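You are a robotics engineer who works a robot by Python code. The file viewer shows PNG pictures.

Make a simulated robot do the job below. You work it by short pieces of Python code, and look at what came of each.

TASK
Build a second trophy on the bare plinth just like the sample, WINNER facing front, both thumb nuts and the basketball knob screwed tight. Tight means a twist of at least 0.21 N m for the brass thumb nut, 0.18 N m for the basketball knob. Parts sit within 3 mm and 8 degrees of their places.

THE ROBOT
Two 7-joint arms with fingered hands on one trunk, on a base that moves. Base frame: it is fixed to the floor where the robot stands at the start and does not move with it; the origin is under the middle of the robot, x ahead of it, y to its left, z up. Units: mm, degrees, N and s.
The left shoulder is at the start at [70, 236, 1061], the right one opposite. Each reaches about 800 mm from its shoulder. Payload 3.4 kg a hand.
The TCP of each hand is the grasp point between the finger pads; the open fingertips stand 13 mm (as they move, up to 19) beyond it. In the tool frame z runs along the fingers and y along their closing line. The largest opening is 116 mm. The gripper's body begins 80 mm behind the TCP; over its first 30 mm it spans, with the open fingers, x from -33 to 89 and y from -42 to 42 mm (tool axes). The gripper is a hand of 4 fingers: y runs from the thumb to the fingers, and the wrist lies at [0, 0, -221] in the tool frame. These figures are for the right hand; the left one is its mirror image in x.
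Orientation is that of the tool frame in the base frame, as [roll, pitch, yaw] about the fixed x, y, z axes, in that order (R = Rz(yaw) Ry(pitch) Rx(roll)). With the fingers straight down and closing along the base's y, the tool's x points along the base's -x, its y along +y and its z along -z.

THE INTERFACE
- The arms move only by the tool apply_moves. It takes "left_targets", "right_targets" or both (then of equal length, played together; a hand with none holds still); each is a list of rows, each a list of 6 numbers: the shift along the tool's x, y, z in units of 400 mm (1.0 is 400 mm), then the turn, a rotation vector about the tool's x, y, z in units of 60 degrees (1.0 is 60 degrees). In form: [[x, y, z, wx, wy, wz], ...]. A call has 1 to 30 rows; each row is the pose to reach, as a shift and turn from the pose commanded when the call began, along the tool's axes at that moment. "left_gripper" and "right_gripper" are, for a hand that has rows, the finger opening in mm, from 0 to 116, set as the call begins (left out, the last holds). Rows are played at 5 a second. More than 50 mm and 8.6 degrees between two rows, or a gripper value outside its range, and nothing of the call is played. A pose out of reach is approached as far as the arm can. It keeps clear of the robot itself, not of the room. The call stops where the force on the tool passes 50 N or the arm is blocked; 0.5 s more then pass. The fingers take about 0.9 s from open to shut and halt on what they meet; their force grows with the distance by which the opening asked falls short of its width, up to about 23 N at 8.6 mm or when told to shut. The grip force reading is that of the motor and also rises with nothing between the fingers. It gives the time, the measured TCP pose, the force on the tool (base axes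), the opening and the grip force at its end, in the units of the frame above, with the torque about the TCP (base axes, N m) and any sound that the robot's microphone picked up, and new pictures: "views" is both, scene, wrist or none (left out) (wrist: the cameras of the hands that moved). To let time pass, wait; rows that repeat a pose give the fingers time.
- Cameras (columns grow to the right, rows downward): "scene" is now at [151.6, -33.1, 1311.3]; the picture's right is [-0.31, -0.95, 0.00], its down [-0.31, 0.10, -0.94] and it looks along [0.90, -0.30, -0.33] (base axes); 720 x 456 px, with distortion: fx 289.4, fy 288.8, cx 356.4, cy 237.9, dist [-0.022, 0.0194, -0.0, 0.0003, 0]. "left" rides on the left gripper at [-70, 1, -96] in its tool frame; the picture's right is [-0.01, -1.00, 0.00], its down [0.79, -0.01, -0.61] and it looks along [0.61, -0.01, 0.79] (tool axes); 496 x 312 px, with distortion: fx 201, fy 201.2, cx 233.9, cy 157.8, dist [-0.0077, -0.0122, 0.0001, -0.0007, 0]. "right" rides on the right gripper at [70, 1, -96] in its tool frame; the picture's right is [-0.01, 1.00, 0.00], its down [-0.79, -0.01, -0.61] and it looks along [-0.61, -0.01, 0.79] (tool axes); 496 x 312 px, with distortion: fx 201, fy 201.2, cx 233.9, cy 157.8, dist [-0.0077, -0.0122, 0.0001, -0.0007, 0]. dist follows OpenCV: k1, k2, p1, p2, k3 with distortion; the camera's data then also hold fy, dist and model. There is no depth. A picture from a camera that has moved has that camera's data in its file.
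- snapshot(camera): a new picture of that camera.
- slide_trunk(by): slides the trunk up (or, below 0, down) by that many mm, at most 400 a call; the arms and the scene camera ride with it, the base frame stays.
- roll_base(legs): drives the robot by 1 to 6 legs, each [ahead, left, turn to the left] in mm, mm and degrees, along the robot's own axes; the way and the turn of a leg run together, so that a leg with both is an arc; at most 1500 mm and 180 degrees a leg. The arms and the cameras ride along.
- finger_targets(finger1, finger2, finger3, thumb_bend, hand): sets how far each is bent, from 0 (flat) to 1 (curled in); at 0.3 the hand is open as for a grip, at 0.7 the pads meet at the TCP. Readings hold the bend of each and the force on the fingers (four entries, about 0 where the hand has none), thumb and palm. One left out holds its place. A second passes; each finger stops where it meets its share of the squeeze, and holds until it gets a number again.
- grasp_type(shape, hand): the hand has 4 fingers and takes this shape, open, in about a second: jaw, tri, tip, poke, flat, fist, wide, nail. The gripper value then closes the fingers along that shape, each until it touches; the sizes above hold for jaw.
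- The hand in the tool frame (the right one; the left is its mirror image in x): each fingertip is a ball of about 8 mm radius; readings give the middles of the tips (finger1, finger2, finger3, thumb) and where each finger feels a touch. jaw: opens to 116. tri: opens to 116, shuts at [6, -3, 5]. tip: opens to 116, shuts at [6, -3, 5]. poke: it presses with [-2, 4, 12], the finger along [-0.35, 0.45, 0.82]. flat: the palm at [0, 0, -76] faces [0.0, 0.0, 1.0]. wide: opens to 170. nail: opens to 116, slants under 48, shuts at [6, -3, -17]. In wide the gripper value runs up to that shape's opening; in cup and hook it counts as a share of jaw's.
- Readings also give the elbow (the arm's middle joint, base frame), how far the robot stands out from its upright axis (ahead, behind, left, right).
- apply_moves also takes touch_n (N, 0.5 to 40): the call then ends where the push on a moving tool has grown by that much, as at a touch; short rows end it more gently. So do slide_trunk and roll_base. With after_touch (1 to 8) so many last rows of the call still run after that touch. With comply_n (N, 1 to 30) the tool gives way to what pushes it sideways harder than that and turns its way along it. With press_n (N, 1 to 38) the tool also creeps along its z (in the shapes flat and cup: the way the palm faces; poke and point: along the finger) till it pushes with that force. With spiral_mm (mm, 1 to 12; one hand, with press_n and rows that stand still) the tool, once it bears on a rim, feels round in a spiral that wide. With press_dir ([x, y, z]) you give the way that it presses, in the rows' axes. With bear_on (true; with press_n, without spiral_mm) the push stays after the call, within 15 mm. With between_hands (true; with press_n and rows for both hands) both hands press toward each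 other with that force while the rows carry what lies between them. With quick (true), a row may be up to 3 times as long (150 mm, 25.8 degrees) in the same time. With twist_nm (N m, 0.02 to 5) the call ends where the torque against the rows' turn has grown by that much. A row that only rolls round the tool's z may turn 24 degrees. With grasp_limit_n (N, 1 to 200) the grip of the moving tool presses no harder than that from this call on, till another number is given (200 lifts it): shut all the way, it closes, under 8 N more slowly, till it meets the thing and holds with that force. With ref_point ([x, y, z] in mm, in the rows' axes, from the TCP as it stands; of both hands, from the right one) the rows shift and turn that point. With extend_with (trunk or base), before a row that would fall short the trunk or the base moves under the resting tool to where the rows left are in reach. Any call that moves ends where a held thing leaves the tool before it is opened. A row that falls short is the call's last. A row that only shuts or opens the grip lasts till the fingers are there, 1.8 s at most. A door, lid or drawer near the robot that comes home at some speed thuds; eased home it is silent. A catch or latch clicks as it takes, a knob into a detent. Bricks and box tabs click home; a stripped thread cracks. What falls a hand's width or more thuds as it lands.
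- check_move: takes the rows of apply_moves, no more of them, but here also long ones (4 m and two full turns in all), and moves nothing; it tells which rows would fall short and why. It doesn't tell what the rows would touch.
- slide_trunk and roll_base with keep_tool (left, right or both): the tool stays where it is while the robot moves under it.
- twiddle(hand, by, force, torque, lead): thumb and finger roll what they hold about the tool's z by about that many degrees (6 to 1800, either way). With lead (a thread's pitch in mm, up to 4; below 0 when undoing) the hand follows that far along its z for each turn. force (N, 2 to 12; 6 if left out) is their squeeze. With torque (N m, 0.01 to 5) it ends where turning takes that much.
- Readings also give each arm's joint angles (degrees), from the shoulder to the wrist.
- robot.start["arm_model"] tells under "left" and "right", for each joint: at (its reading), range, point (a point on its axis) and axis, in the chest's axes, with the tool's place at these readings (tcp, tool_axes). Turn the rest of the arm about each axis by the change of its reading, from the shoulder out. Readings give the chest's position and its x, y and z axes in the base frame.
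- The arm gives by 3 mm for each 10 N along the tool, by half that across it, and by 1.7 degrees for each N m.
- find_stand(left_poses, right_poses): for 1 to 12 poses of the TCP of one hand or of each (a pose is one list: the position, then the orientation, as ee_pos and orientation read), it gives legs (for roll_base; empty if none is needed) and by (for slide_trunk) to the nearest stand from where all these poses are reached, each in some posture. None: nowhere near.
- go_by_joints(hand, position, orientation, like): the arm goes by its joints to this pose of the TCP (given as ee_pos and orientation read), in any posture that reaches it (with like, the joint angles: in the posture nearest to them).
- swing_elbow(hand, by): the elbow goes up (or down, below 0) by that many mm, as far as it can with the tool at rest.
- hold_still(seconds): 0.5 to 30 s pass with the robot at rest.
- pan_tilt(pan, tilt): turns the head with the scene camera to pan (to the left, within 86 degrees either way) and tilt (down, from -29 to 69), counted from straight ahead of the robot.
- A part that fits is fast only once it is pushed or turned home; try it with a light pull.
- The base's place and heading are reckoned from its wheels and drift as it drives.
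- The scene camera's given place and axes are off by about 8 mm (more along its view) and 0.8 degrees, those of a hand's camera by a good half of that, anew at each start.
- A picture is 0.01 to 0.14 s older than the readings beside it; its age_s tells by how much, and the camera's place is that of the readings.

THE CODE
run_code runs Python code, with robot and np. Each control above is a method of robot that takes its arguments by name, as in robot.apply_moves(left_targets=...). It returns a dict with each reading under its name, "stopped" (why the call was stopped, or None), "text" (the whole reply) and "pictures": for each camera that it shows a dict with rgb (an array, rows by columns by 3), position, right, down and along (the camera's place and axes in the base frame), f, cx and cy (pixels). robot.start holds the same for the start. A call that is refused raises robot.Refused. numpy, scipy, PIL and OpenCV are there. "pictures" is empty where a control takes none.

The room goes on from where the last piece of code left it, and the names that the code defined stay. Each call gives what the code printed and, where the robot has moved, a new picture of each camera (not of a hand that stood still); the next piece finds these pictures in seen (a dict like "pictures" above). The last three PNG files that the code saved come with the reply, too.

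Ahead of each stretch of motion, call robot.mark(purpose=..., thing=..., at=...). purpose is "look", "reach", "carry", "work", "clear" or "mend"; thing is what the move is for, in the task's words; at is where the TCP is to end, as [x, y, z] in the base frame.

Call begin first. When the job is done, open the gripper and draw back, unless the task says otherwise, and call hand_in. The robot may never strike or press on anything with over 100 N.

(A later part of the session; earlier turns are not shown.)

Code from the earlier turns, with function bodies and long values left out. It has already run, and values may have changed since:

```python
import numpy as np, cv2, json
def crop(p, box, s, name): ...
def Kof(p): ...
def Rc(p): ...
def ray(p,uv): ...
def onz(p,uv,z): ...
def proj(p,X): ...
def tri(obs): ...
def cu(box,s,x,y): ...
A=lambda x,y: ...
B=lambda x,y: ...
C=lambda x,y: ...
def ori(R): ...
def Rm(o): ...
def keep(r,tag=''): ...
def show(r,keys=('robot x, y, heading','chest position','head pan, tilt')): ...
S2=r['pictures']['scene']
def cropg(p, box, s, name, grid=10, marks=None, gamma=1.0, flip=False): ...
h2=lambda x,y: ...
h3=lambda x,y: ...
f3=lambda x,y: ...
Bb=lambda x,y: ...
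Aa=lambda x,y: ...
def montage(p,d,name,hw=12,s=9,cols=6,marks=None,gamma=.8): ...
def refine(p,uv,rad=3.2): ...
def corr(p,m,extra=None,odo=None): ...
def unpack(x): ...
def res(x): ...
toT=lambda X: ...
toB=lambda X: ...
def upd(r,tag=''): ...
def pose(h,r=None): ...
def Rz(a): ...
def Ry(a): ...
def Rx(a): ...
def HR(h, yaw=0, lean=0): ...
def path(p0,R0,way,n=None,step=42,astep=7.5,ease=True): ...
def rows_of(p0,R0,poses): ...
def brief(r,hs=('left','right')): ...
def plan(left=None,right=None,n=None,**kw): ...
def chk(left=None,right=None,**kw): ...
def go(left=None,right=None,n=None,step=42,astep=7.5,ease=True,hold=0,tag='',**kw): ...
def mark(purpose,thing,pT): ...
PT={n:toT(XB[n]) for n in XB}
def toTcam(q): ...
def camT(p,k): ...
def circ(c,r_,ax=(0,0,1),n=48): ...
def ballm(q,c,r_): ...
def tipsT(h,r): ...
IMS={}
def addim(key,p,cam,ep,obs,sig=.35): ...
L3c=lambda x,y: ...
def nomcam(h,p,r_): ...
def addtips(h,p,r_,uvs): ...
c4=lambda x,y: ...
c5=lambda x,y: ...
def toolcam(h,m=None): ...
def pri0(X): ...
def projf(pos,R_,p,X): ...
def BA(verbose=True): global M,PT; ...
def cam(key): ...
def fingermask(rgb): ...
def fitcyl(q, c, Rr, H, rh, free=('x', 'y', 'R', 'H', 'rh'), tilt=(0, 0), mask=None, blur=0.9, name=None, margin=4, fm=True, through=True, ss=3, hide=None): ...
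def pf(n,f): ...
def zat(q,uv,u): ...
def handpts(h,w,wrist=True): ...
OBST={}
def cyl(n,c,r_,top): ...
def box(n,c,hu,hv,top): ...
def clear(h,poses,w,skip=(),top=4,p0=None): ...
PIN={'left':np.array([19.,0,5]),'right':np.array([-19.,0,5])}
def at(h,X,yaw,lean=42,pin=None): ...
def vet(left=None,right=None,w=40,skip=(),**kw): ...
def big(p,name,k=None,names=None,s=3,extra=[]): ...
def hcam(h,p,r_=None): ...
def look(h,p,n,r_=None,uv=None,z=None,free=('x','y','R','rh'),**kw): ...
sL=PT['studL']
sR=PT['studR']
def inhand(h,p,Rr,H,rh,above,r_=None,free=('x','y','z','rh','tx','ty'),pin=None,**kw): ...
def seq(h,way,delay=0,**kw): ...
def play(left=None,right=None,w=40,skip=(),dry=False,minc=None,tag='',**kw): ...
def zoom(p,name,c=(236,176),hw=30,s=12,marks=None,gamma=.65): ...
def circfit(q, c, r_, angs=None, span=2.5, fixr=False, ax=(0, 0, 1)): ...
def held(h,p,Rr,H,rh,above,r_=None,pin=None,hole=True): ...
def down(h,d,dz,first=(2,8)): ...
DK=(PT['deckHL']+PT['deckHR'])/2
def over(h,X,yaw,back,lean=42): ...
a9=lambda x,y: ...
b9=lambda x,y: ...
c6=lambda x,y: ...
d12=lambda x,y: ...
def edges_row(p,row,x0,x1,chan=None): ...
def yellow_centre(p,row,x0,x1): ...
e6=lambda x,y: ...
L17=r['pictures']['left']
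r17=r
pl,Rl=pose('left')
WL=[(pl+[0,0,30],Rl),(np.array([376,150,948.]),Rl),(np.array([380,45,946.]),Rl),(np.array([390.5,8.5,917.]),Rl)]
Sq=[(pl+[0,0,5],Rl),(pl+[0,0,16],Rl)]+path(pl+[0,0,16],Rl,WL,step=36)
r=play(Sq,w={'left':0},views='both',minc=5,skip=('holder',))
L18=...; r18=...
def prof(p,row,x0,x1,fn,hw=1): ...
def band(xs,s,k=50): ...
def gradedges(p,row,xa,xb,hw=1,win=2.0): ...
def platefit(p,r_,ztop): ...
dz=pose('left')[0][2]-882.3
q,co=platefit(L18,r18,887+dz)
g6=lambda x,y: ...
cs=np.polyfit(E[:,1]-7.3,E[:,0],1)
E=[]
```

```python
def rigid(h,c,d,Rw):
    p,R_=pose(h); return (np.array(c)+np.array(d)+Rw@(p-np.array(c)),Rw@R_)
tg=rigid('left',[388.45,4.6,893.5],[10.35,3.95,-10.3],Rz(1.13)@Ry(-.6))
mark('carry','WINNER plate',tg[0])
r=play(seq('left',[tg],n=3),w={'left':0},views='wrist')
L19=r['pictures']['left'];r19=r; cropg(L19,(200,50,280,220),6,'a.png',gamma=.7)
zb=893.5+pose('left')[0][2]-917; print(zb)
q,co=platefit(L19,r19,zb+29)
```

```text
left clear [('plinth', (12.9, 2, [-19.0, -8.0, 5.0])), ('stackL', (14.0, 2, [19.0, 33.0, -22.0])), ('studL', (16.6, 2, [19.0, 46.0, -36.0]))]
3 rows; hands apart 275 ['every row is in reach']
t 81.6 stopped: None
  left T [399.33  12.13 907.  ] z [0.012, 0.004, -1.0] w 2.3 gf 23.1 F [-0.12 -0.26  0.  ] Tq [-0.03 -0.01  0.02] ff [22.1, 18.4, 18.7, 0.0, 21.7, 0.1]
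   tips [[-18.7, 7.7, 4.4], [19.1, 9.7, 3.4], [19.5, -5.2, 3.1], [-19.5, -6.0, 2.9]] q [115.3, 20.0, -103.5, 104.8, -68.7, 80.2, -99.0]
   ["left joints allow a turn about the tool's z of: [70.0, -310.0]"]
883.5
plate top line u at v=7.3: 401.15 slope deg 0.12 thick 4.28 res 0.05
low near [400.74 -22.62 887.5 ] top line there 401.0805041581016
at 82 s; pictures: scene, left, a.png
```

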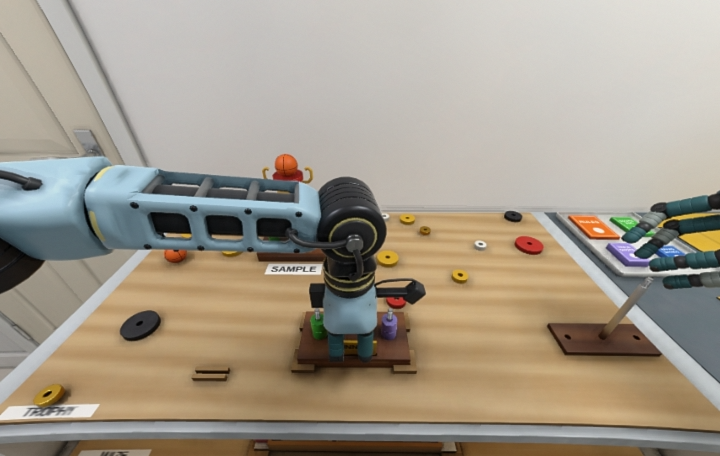

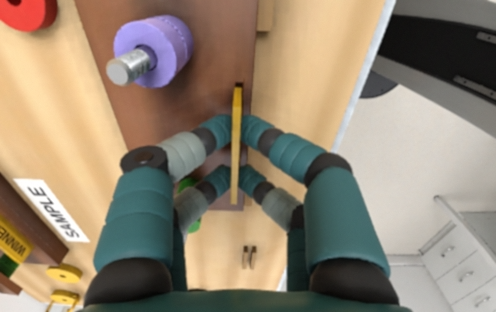

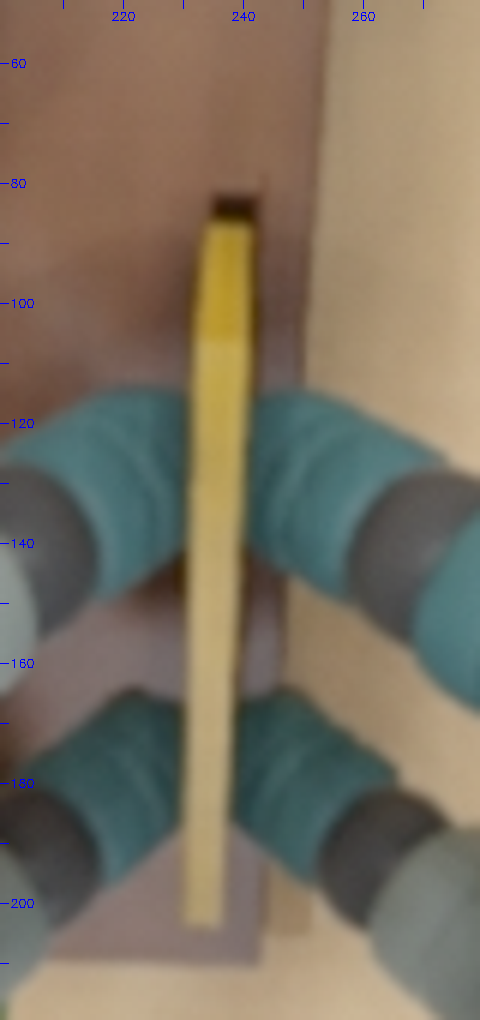

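```python
h6=lambda x,y:cu((200,50),6,x,y)
a,b=gradedges(L19,84,235,242,hw=0,win=1.5); A_,B_=onz(q,(a,84),880.7),onz(q,(b,84),880.7); print('slot near sides',A_,B_,(A_+B_)/2)
def gradrow(p,col,y,hw=1,win=2):
    a=p['rgb'][:,col-hw:col+hw+1].astype(float).mean(1); g=np.linalg.norm(np.gradient(a,axis=0),axis=1); i0=int(round(y-win)); j=i0+g[i0:int(round(y+win))+1].argmax(); return j+.5*(g[j-1]-g[j+1])/(g[j-1]-2*g[j]+g[j+1])
print('slot end',onz(q,(238.5,gradrow(L19,238,82)),880.7),'plate end',onz(q,(237.3,gradrow(L19,237,86.5,win=1.5)),zb),'far top',onz(q,(233,gradrow(L19,233,203.5)),zb+29),'plinth left',onz(q,(230,gradrow(L19,230,210)),880.7))
a,b=gradedges(L19,89,233.5,241); print('plate low',(onz(q,(a,89),zb+3)+onz(q,(b,89),zb+3))/2)
E=[]
for row in list(range(36,112,6))+[144,150,156,161,194,200,206]:
    xc=254.2-(row-50)*.072; a,b=gradedges(L19,row,xc,xc,win=2); E.append(onz(q,(a,row),880.7)[:2])
E=np.array(E); print(E.T); ce=np.polyfit(E[:,1]-7.3,E[:,0],1); print('front edge',ce[1],np.degrees(ce[0]),q['position'])
cropg(L19,(225,72,255,102),24,'a.png',gamma=.6)
```

```text
slot near sides [402.36 -23.88 880.7 ] [397.59 -24.01 880.7 ] [399.97 -23.95 880.7 ]
slot end [400.19 -25.14 880.7 ] plate end [400.83 -23.16 883.5 ] far top [401.51  47.87 912.5 ] plinth left [404.36  96.4  880.7 ]
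plate low [400.71 -22.86 886.5 ]
[[392.34 391.46 391.77 391.68 391.79 391.69 391.66 391.71 391.64 391.92 391.88 391.92 391.83 393.74 391.74 391.28 391.27 389.47 391.28 391.83]
 [-49.18 -46.4  -43.51 -40.55 -37.48 -34.32 -31.05 -27.67 -24.17 -20.54 -16.79 -12.89  -8.85  19.12  24.43  30.03  34.91  72.45  80.58  89.12]]
front edge 391.6420661187616 -0.321811282953952 [ 401.18  -62.27 1003.75]
at 82 s; pictures: a.png
```

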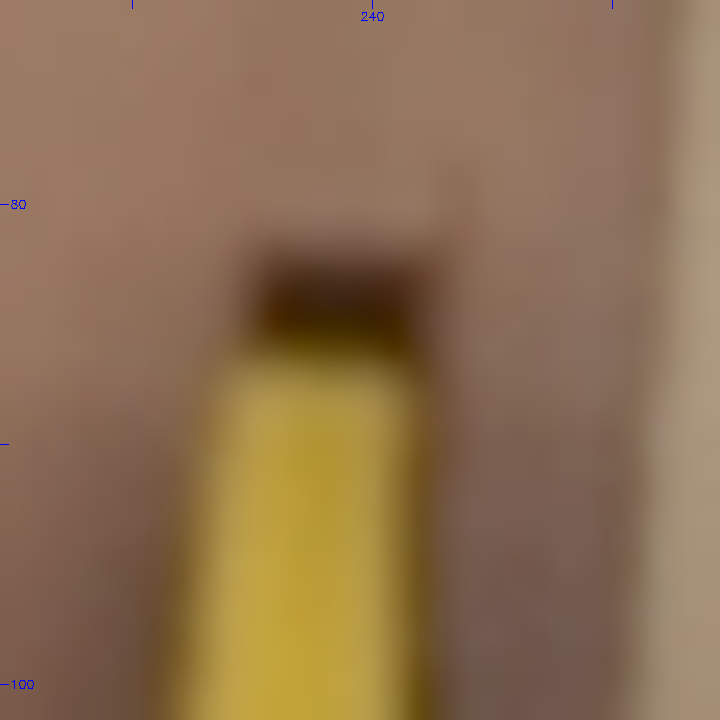

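```python
Sq=[rigid('left',[400.8,12,883.5],[-.72,-1.0,-z],Rz(.2)) for z in(.3,1.5,3.5,6,8.5,10.5,12)]
mark('work','WINNER plate',Sq[-2][0])
r=play(Sq,w={'left':0},touch_n=6,views='wrist')
L20=r['pictures']['left'];r20=r; cropg(L20,(200,50,280,220),6,'a.png',gamma=.7)
```

```text
left clear [('plinth', (1.1, 6, [-19.0, -8.0, 5.0])), ('stackL', (8.2, 6, [19.0, 33.0, -22.0])), ('studL', (13.6, 6, [19.0, 43.0, -45.0]))]
7 rows; hands apart 280 ['every row is in reach']
t 83.4 stopped: None
  left T [397.34  10.62 896.4 ] z [0.014, 0.0, -1.0] w 2.3 gf 22.2 F [-0.39 -1.22  5.4 ] Tq [-0.09  0.03  0.03] ff [22.9, 19.0, 19.5, 0.0, 22.7, 0.1]
   tips [[-18.7, 7.7, 4.4], [19.1, 9.7, 3.4], [19.5, -5.2, 3.1], [-19.5, -6.0, 2.9]] q [114.4, 19.9, -104.1, 105.2, -69.9, 79.1, -98.6]
   ["left joints allow a turn about the tool's z of: [70.0, -310.0]"]
at 83 s; pictures: scene, left, a.png
```

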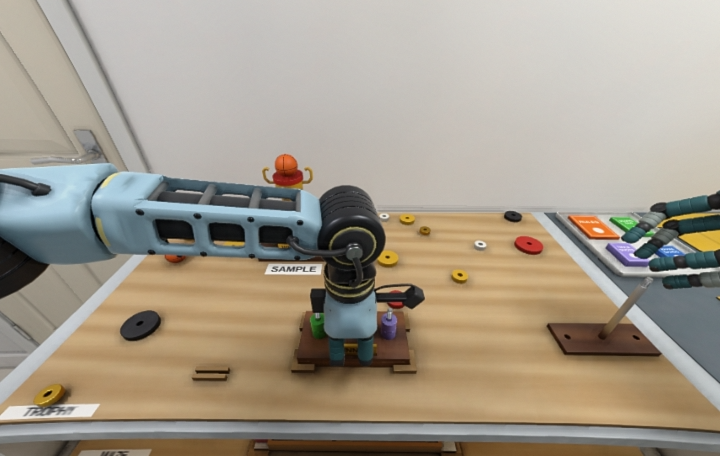

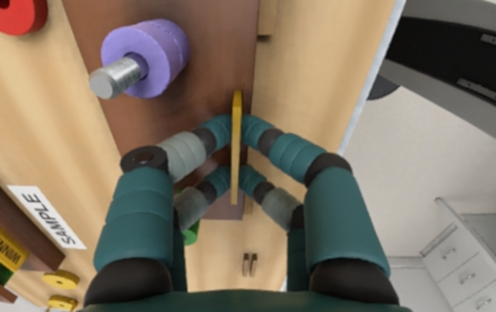

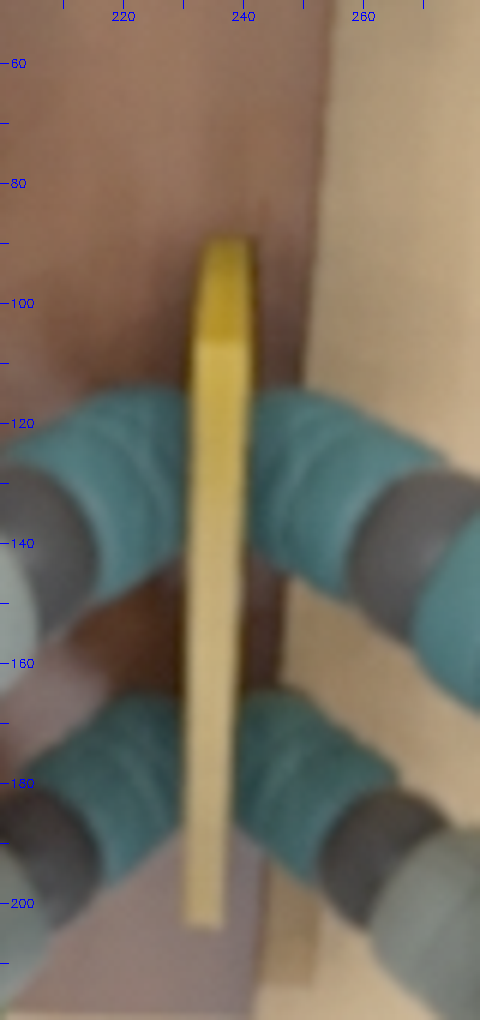

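```python
R12b=robot.snapshot(camera='right')['pictures']['right']
q=hcam('right',R12b)
c,rr,e=circfit(q,onz(q,h3(695,521),992),4.5,span=1.5); print('rod top',c,rr,e); cRod=c
HS=[]
for u in[(677,402),(721,645)]:
    c,rr,e=circfit(q,onz(q,h3(*u),866.8),4.6,span=2); print('hole',c,rr,e); HS.append(c)
d=HS[0]-HS[1]; print((HS[0]+HS[1])/2,np.linalg.norm(d),np.degrees(np.arctan2(d[1],d[0])))
print([onz(q,h3(*u),866.8) for u in[(612,379),(731,357),(791,672),(665,696)]])
print(pose('right')[0]+pose('right')[1]@PIN['right'])
cropg(R12b,(195,110,275,240),7,'a.png',gamma=.7); cropg(S2,(600,265,670,350),9,'b.png'); cropg(L20,(80,10,200,110),8,'c.png')
```

```text
rod top [ 442.   -400.99  992.  ] 4.720487783927092 0.08203886222633011
hole [ 441.51 -345.78  866.8 ] 4.653547377597544 0.15087438912112772
hole [ 441.85 -455.97  866.8 ] 4.679814866494652 0.11098860255163644
[ 441.68 -400.88  866.8 ] 110.19042793066961 90.17744019972436
[array([ 414.44, -329.94,  866.8 ]), array([ 469.65, -329.59,  866.8 ]), array([ 469.92, -472.51,  866.8 ]), array([ 413.82, -472.74,  866.8 ])]
[ 444.6  -400.85 1019.15]
at 83 s; pictures: a.png, b.png, c.png
```

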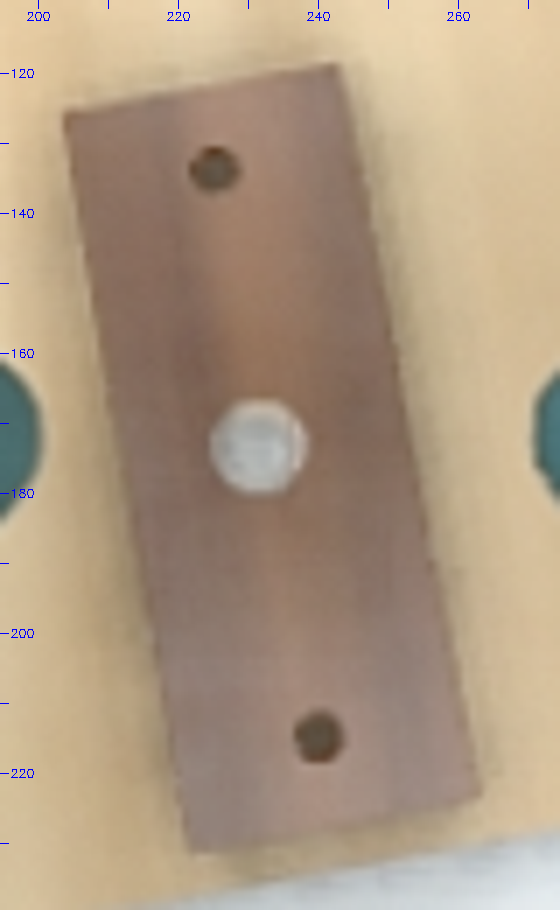

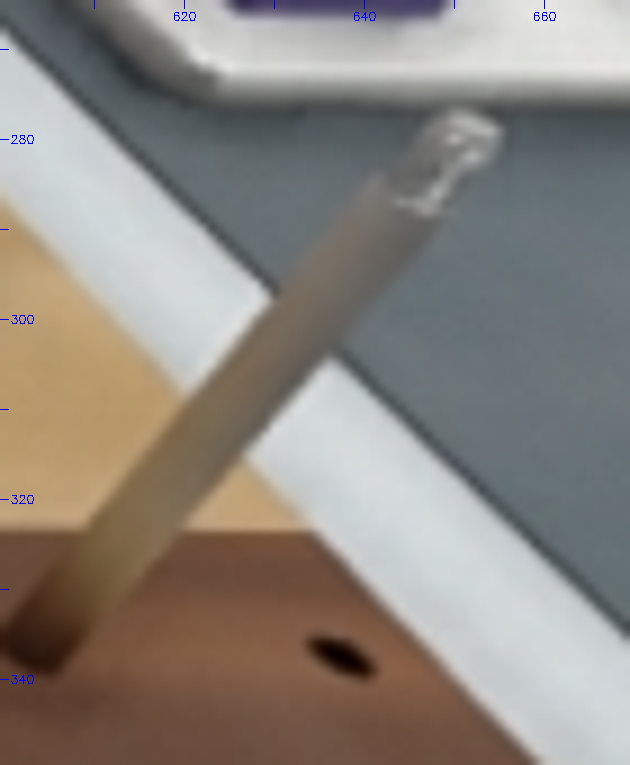

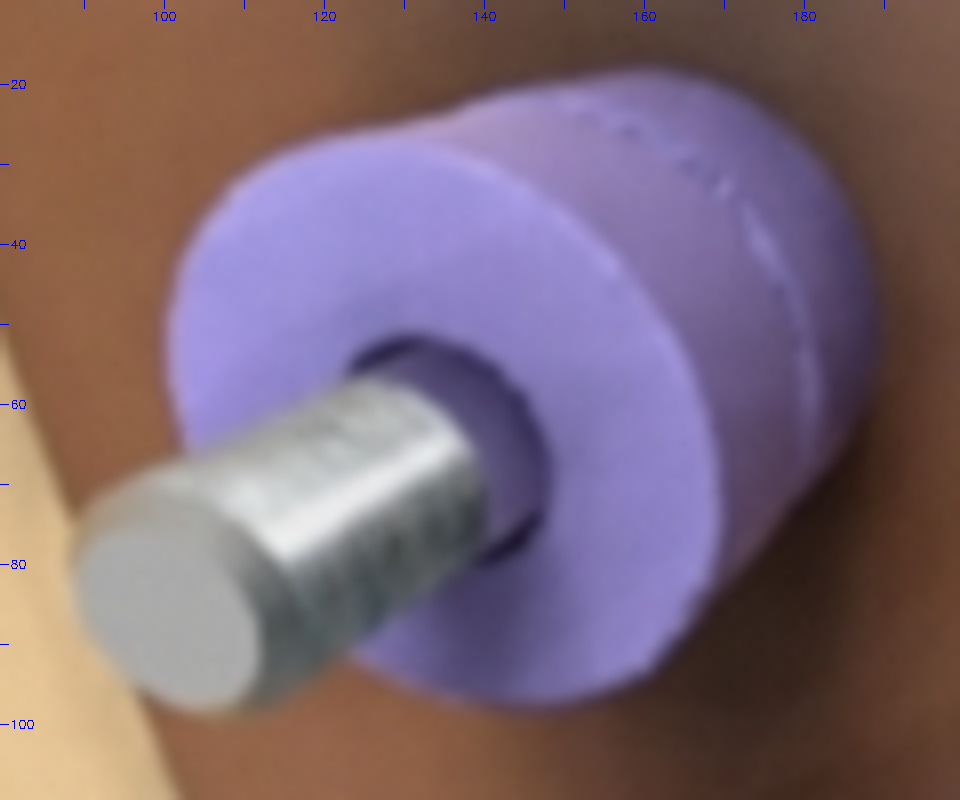

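```python
def onaxis(q,uv,xy):
    d=ray(q,uv); o=q['position']; t=((np.array(xy[:2])-o[:2])@d[:2])/(d[:2]@d[:2]); return o+t*d
print('rod top',onaxis(cam('S2'),cu((600,265),9,468,130),DK),'thread start',onaxis(cam('S2'),cu((600,265),9,412,197),DK),onaxis(cam('R2'),IMS['R2']['obs']['rodtop'],DK))
box('plate',[399.5,7.3],2.5,35.5,903); cyl('rod',DK,5,1000)
pl,Rl=pose('left'); nL=PT['nutL']
WL=[(pl+[0,0,40],Rl),(pl+[-8,10,72],Rl),(np.array([375,220,985.]),HR('left',-35,0)),at('left',[nL[0],nL[1],905],45,0)]
WR=[at('right',[cRod[0]+.2,cRod[1]+1,972],80)]
mark('reach','deck with the rod (left hand goes on to a thumb nut)',WR[-1][0])
r=play(seq('left',WL,1,step=42,astep=7.8),seq('right',WR,8,n=5),w={'left':30,'right':40},left_gripper=42,views='both',minc=3)
if r:
    L21=r['pictures']['left'];R21=r['pictures']['right'];S21=r['pictures']['scene'];r21=r
    cropg(S21,(280,290,430,385),7,'a.png',gamma=.7); cropg(L21,(180,90,300,210),7,'b.png'); zoom(R21,'c.png',hw=65,s=6)
```

```text
rod top [ 442.85 -400.79  999.49] thread start [ 442.77 -400.85  985.08] [ 443.   -400.64  999.99]
left clear [('plinth', (2.9, 0, [19.0, 23.0, 5.0])), ('stackL', (8.7, 0, [19.0, 42.0, -24.0])), ('plate', (9.9, 1, [19.0, 23.0, 5.0]))]
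right clear [('rod', (13.7, 21, [-19.0, 28.0, 5.0])), ('deck', (96.7, 12, [-19.0, -28.0, 5.0])), ('table', (105.7, 12, [-19.0, -28.0, 5.0]))]
22 rows; hands apart 279 ['every row is in reach']
NOT PLAYED
at 83 s; pictures: scene
```

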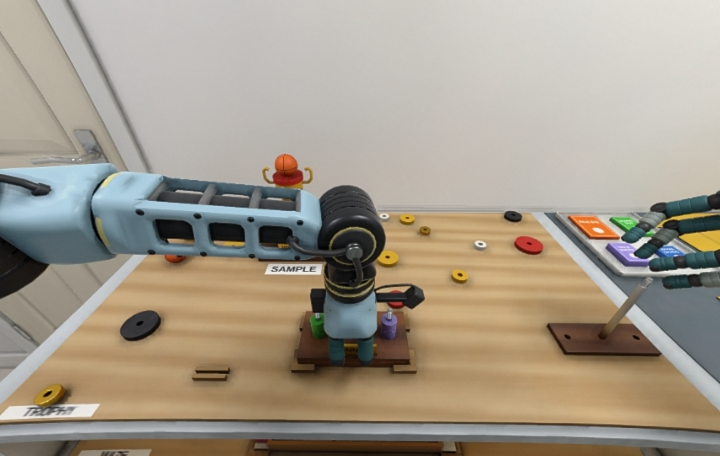

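```python
WR=[at('right',[cRod[0]+.2,cRod[1]+1,974],80)]
r=play(seq('left',WL,1,step=42,astep=7.8),seq('right',WR,8,n=5),w={'left':42,'right':40},left_gripper=42,views='both',minc=2)
if r:
    L21=r['pictures']['left'];R21=r['pictures']['right'];S21=r['pictures']['scene'];r21=r
    cropg(S21,(280,290,430,385),7,'a.png',gamma=.7); cropg(L21,(180,90,300,210),7,'b.png'); zoom(R21,'c.png',hw=65,s=6)
```

```text
left clear [('plinth', (3.0, 0, [19.0, 29.0, 5.0])), ('stackL', (9.2, 0, [19.0, 45.0, -25.0])), ('studL', (15.2, 0, [19.0, 48.0, -47.0]))]
right clear [('rod', (13.7, 21, [-19.0, 28.0, 5.0])), ('deck', (98.7, 12, [-19.0, -28.0, 5.0])), ('table', (107.7, 12, [-19.0, -28.0, 5.0]))]
22 rows; hands apart 279 ['every row is in reach']
t 91.3 stopped: None
  left T [356.83 446.55 911.2 ] z [-0.005, -0.002, -1.0] w 41.5 gf 0.0 F [-0.04  0.09 -0.1 ] Tq [0.01 0.   0.  ] ff [0.0, 0.0, 0.0, 0.0, 0.0, 0.1]
   tips [[-18.7, 28.8, 4.2], [19.2, 28.0, 4.2], [19.1, -29.3, 5.0], [-19.6, -29.4, 4.4]] q [131.0, 97.7, -114.6, 114.5, -87.8, 106.8, -26.5]
  right T [ 443.97 -387.99  990.6 ] z [0.109, 0.663, -0.741] w 41.1 gf 0.1 F [-0.89  0.09 -0.9 ] Tq [0.03 0.01 0.03] ff [0.0, 0.0, 0.0, 0.0, 0.1, 0.0]
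   tips [[18.6, 27.9, 3.3], [-19.2, 28.9, 4.0], [-19.0, -28.1, 3.7], [19.3, -27.9, 4.2]] q [113.3, 84.0, -98.6, 83.9, -47.6, 94.9, -163.0]
   ["left joints allow a turn about the tool's z of: [140.0, -190.0]", "right joints allow a turn about the tool's z of: [330.0, -10.0]"]
at 91 s; pictures: scene, right, left, a.png, b.png, c.png
```

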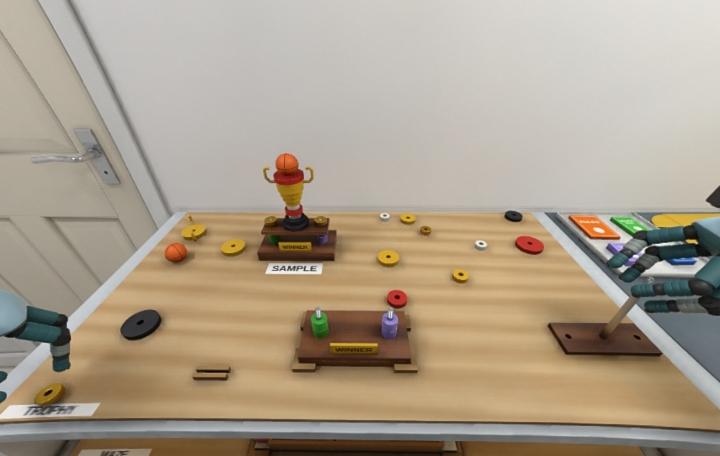

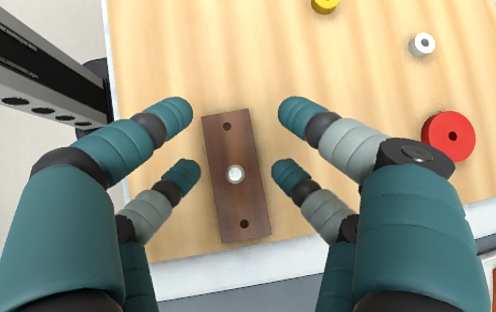

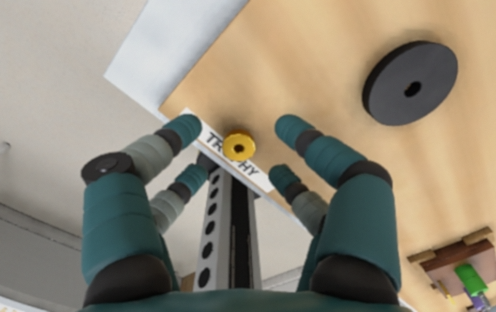

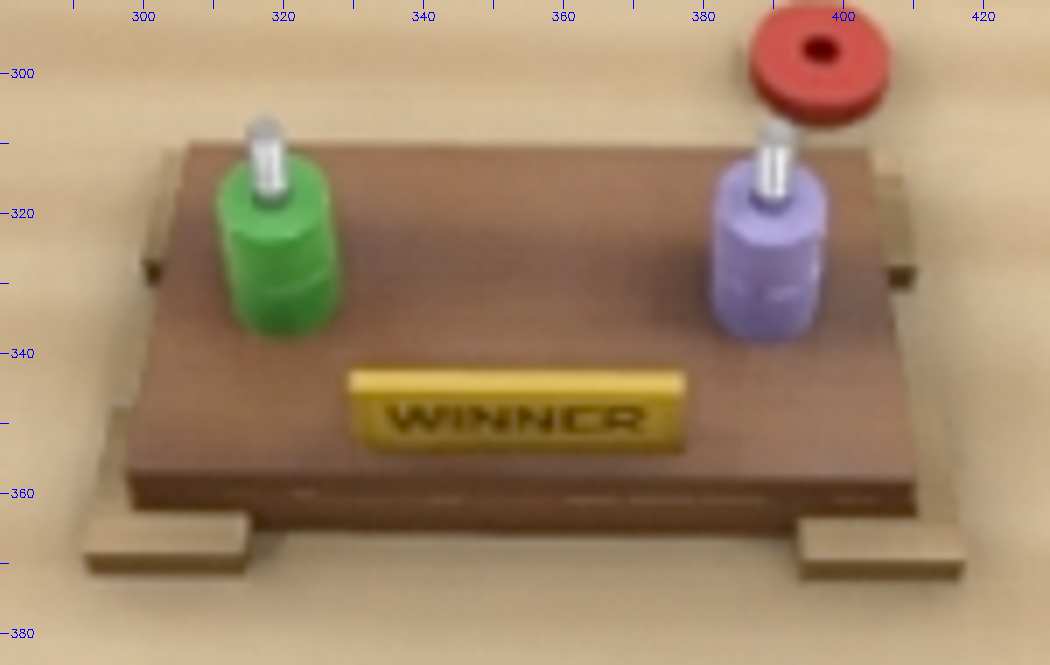

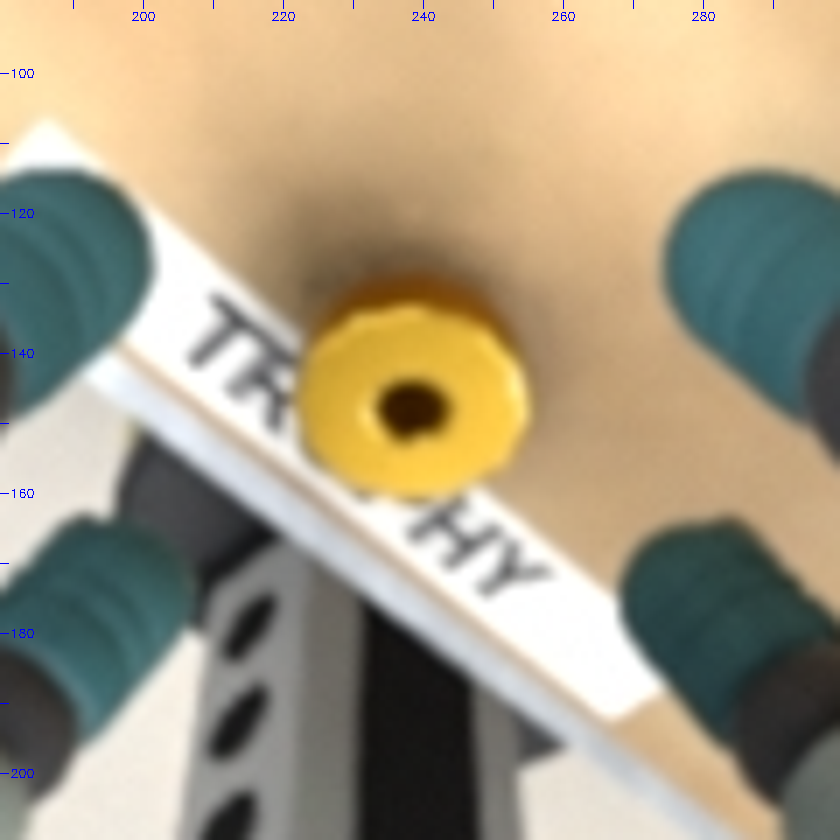

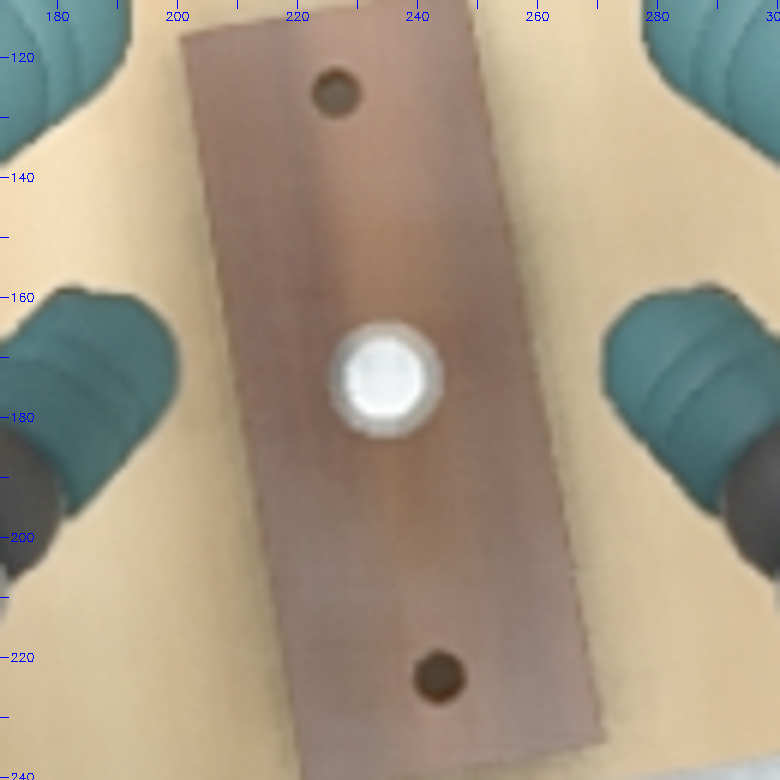

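```python
mark('reach','deck with the rod',pose('right')[0])
r=upd(robot.finger_targets(finger2=.85,finger3=.85,hand='right'));brief(r,['right']);print(r['right_bend'],r.get('right_touch'))
R22=robot.snapshot(camera='right')['pictures']['right'];r22=r
zoom(R22,'a.png',hw=65,s=6)
q=hcam('left',L21); f=fitcyl(q,onz(q,cu((180,90),7,412,408),870.6),14,8,4.2,free=('x','y','R','H','rh'),through=False,name='b.png'); pf('nutL',f); fnL=f
print(pose('left')[0]+pose('left')[1]@PIN['left'])
```

```text
t 92.4 stopped: None
  right T [ 444.   -388.08  990.2 ] z [0.109, 0.663, -0.741] w 41.4 gf 6.8 F [0.83 0.64 0.2 ] Tq [0.02 0.01 0.  ] ff [0.1, 6.9, 6.9, 0.1, 0.0, 0.1]
   tips [[18.6, 27.9, 3.3], [-18.7, 11.3, -0.3], [-18.8, -9.6, -0.4], [19.3, -27.9, 4.2]] q [113.3, 84.0, -98.7, 83.9, -47.6, 94.9, -163.0]
[0.56, 0.69, 0.7, 0.56] [None, [-18.5, 5.1, 1.0], [-17.4, -4.3, 1.1], None]
nutL c [343.04 430.73 870.6 ] R 13.75 H 9.52 rh 4.19 tx 0.00 ty 0.00 b 1.01 rms 10.86
[343.51 432.78 906.5 ]
at 92 s; pictures: scene, a.png, b.png
```

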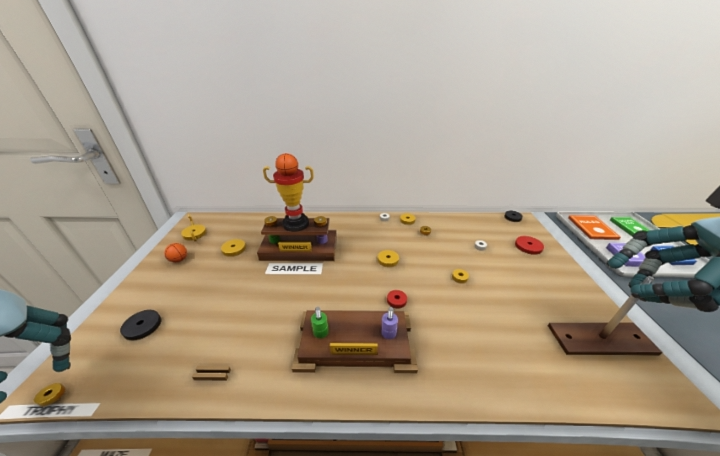

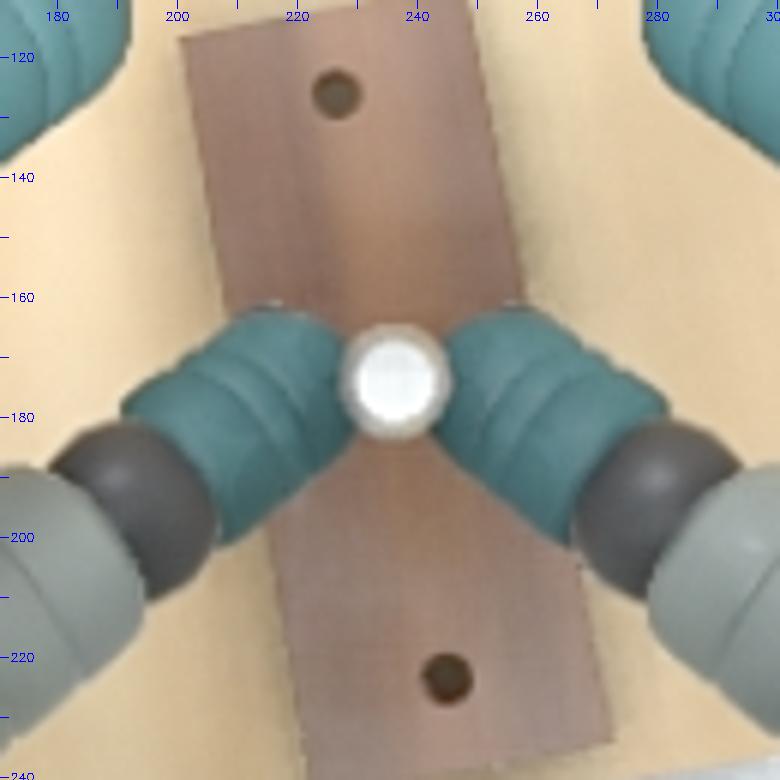

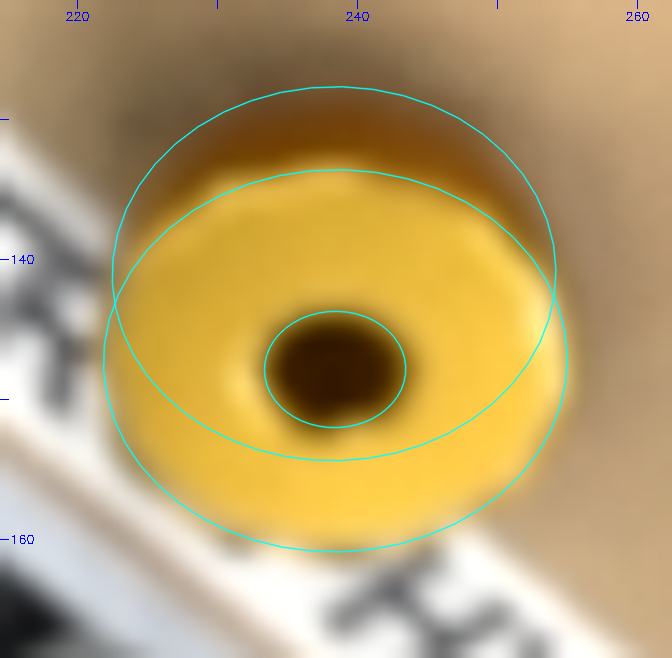

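```python
pr,Rr_=pose('right'); cN=np.array([344.0,431.7,872.5])
for n in('nutL','rod','deck'): OBST.pop(n)
WL=[at('left',[cN[0],cN[1],868.3],45,0)]
mark('carry','deck with the rod',pr+[0,0,40])
r=play(seq('left',WL,n=5),[(pr+[0,0,z],Rr_) for z in(3,10,20,32,40)],w={'left':42,'right':4},views='both')
L23=r['pictures']['left'];R23=r['pictures']['right'];S23=r['pictures']['scene'];r23=r
zoom(R23,'a.png',hw=65,s=6); zoom(L23,'b.png',hw=50,s=7); cropg(S23,(530,200,720,370),5,'c.png')
```

```text
left clear [('table', (2.0, 4, [19.0, -29.0, 5.0])), ('blackbig', (43.5, 4, [-19.0, -45.0, -25.0])), ('holder', (139.6, 4, [19.0, -53.0, -39.0]))]
right clear [('table', (108.4, 0, [-19.0, 10.0, 5.0])), ('redlid', (217.2, 0, [-19.0, 47.0, -36.0])), ('yelsm', (226.7, 0, [19.0, 10.0, 5.0]))]
5 rows; hands apart 747 ['every row is in reach']
t 94.0 stopped: None
  left T [357.77 445.19 873.1 ] z [0.004, 0.006, -1.0] w 41.5 gf 0.0 F [0.44 0.81 2.6 ] Tq [-0.07 -0.05  0.  ] ff [0.0, 0.0, 1.9, 0.0, 0.0, 0.0]
   tips [[-18.7, 28.8, 4.2], [19.2, 28.0, 4.2], [19.1, -29.3, 5.0], [-19.6, -29.4, 4.4]] q [126.7, 99.6, -116.9, 116.7, -91.5, 100.7, -26.5]
  right T [ 442.03 -389.37 1029.9 ] z [0.109, 0.663, -0.741] w 41.4 gf 7.3 F [-0.14  0.37 -1.2 ] Tq [0.   0.   0.01] ff [0.0, 7.1, 7.0, 0.0, 0.0, 0.0]
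   tips [[18.6, 27.9, 3.3], [-18.7, 11.3, -0.3], [-18.8, -9.6, -0.4], [19.3, -27.9, 4.2]] q [115.8, 81.6, -95.1, 80.8, -47.3, 99.8, -159.4]
   ["left joints allow a turn about the tool's z of: [140.0, -190.0]", "right joints allow a turn about the tool's z of: [330.0, -10.0]"]
at 94 s; pictures: scene, right, left, a.png, b.png, c.png
```

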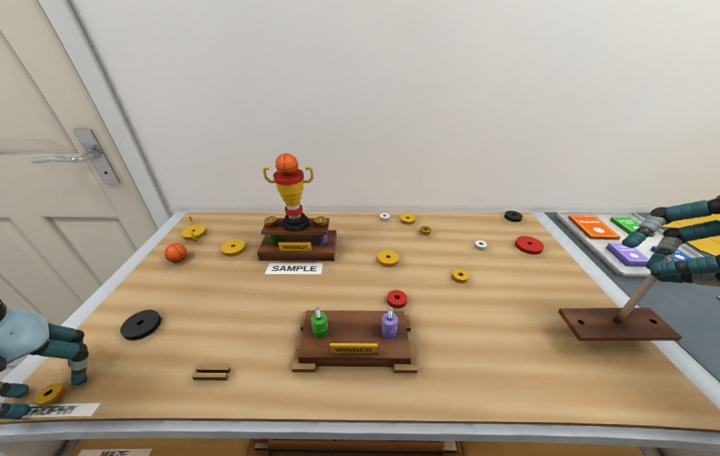

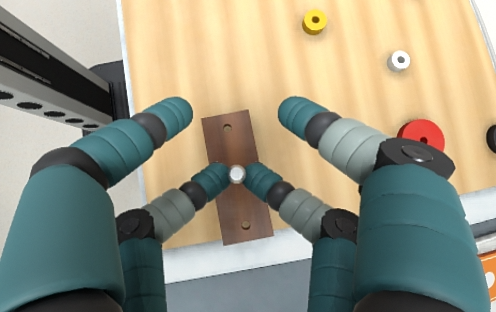

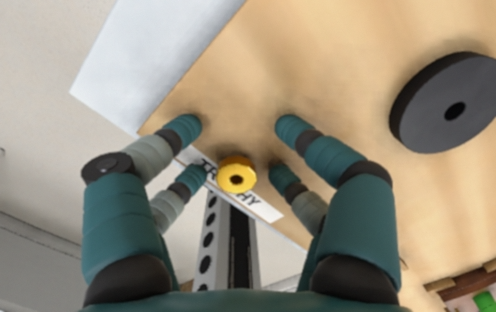

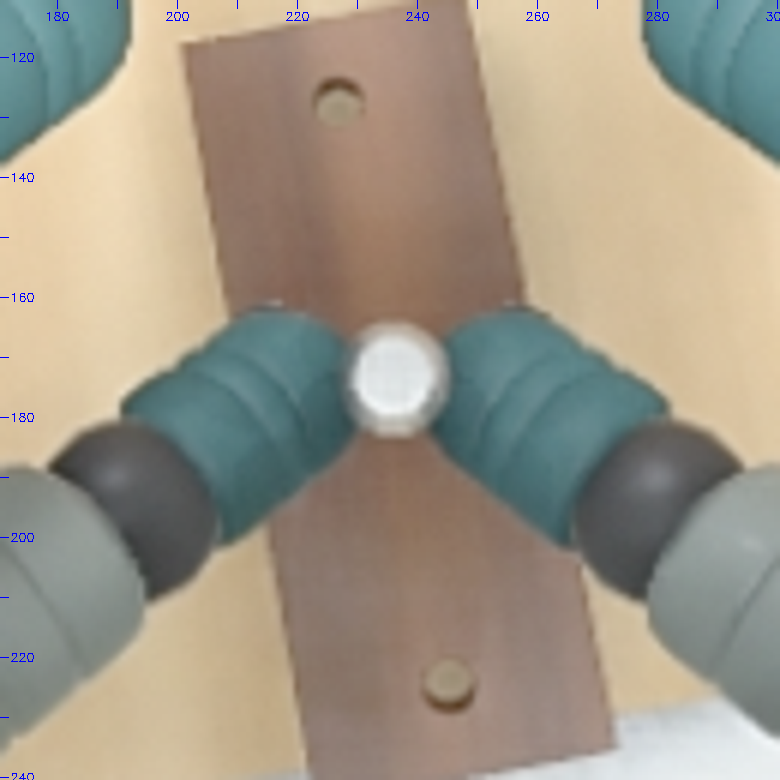

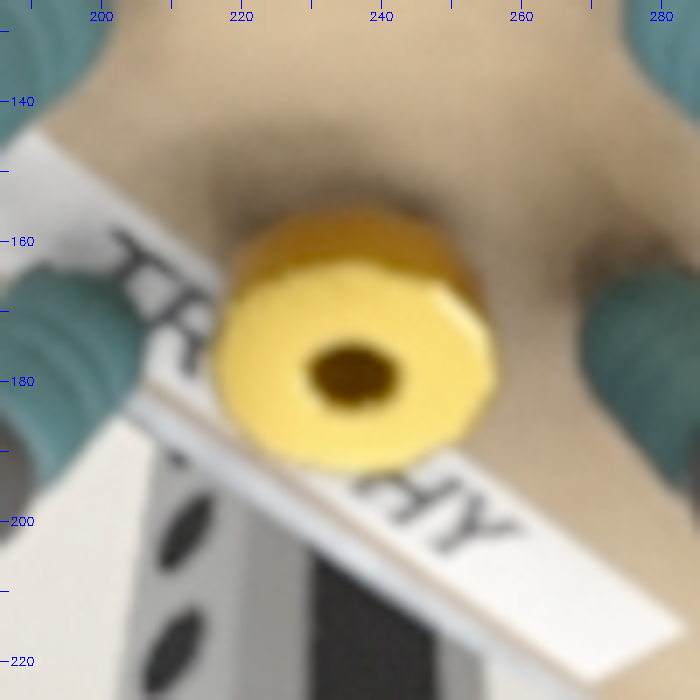

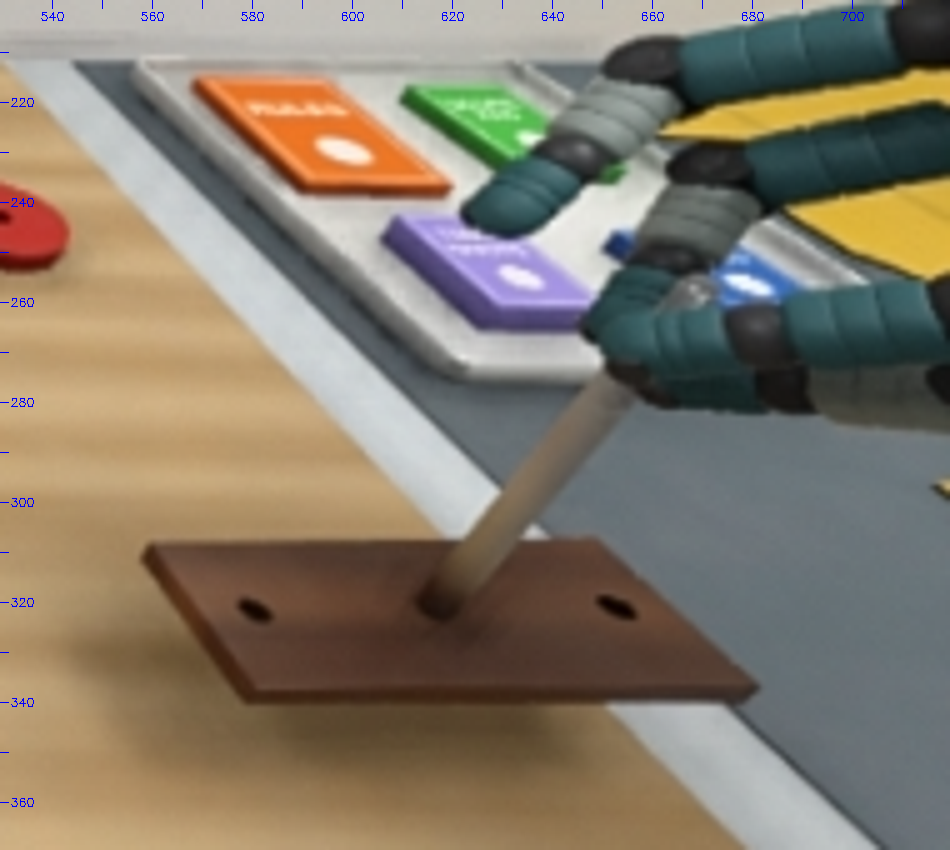

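```python
def deckfit(p,r_,z,uv=((226.5,127),(245,224.5))):
    q=hcam('right',p,r_); H_=[]
    for u in uv:
        c,rr,e=circfit(q,onz(q,u,z),4.65,span=1.2,fixr=True); H_.append(c)
    d=H_[0]-H_[1]; print('holes',H_,'len %.2f ang %.2f'%(np.linalg.norm(d),np.degrees(np.arctan2(d[1],d[0])))); return q,H_
pr,Rr_=pose('right'); zd=866.8+pr[2]-990.2
q,HS=deckfit(R23,r23,zd); cD=(HS[0]+HS[1])/2
ql=hcam('left',L23); f=fitcyl(ql,onz(ql,(235.8,179),872.5),13.7,8,4.2,free=('x','y','R','H','rh'),through=False); pf('nutL',f); pl,Rl=pose('left'); pn=pl+Rl@PIN['left']; print(pn)
dl=np.r_[(f['c']-pn)[:2],.6]; print(dl)
mid=(sL+sR)/2; tgt=pr+np.r_[(mid-cD)[:2],947+8.5-zd]; print(tgt)
WR=[(pr+[0,20,45],Rr_),(np.array([440,-130,tgt[2]+18]),Rr_),(tgt,Rr_)]
play([(pl+dl,Rl)],seq('right',WR,step=30),w={'left':42,'right':4},dry=True)
```

```text
holes [array([ 439.6 , -347.07,  906.5 ]), array([ 441.22, -457.55,  906.5 ])] len 110.49 ang 90.84
nutL c [344.49 432.97 872.5 ] R 13.08 H 8.72 rh 4.37 tx 0.00 ty 0.00 b 1.13 rms 10.64
[344.39 431.75 867.97]
[0.1  1.22 0.6 ]
[ 438.15   20.36 1078.9 ]
left clear [('table', (1.8, 0, [19.0, -29.0, 5.0])), ('blackbig', (43.5, 0, [-19.0, -45.0, -25.0])), ('holder', (139.8, 0, [19.0, -53.0, -39.0]))]
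right clear [('studR', (121.9, 14, [-19.0, 10.0, 5.0])), ('studL', (123.1, 15, [-19.0, -10.0, 5.0])), ('stackL', (142.6, 15, [-19.0, -10.0, 5.0]))]
16 rows; hands apart 346 ['every row is in reach']
at 94 s; pictures: scene
```

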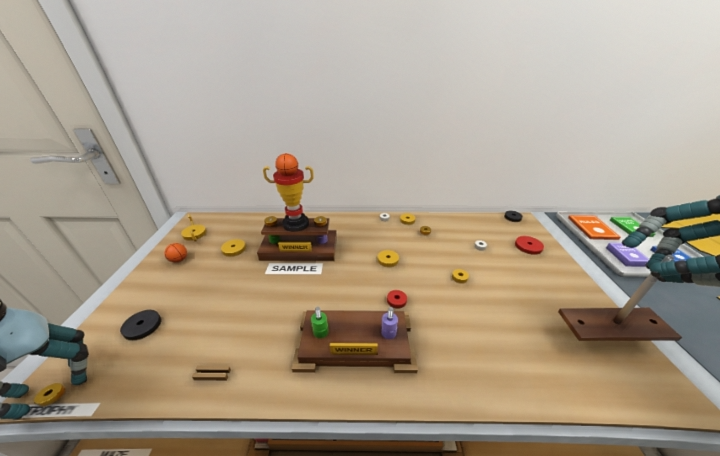

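```python
Rn=Rz(-.6)@Rr_
WR=[(pr+[0,20,45],Rr_),(np.array([440,-130,tgt[2]+18]),Rn),(np.array([tgt[0],tgt[1]-25,tgt[2]+8]),Rn),(tgt,Rn)]
mark('carry','deck with the rod',tgt)
r=play([(pl+dl*[1,.6,1],Rl)],seq('right',WR,step=30),w={'left':42,'right':4},left_gripper=0,views='both')
L24=r['pictures']['left'];R24=r['pictures']['right'];S24=r['pictures']['scene'];r24=r
zoom(R24,'a.png',hw=65,s=7); zoom(L24,'b.png',hw=50,s=6); cropg(S24,(280,170,440,380),5,'c.png',gamma=.7)
```

```text
left clear [('table', (1.8, 0, [19.0, -29.0, 5.0])), ('blackbig', (43.4, 0, [-19.0, -45.0, -25.0])), ('holder', (139.6, 0, [19.0, -53.0, -39.0]))]
right clear [('studL', (123.1, 15, [-19.0, -10.0, 5.0])), ('studR', (124.2, 14, [-19.0, 10.0, 5.0])), ('stackL', (142.5, 15, [-19.0, -10.0, 5.0]))]
16 rows; hands apart 346 ['every row is in reach']
t 98.3 stopped: None
  left T [357.77 445.19 872.4 ] z [0.004, 0.006, -1.0] w 5.6 gf 23.2 F [0.3  0.33 1.  ] Tq [-0.01  0.02  0.  ] ff [0.0, 20.0, 20.0, 0.0, 0.1, 0.0]
   tips [[-19.3, 6.2, 3.4], [19.4, 17.7, 4.1], [18.5, -17.7, 4.4], [-18.4, -2.8, 4.2]] q [131.4, 100.4, -121.2, 116.8, -92.3, 101.5, -26.7]
  right T [ 440.45   24.15 1077.7 ] z [0.115, 0.658, -0.744] w 41.4 gf 6.2 F [-0.51 -0.62 -2.2 ] Tq [ 0.01 -0.01 -0.02] ff [0.1, 6.4, 6.5, 0.1, 0.1, 0.1]
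   tips [[18.6, 27.9, 3.3], [-18.7, 11.3, -0.3], [-18.8, -9.6, -0.4], [19.3, -27.9, 4.2]] q [122.6, 38.9, -95.4, 103.9, -50.8, 57.9, -106.3]
   ["left joints allow a turn about the tool's z of: [140.0, -190.0]", "right joints allow a turn about the tool's z of: [320.0, -70.0]"]
at 98 s; pictures: scene, right, left, a.png, b.png, c.png
```

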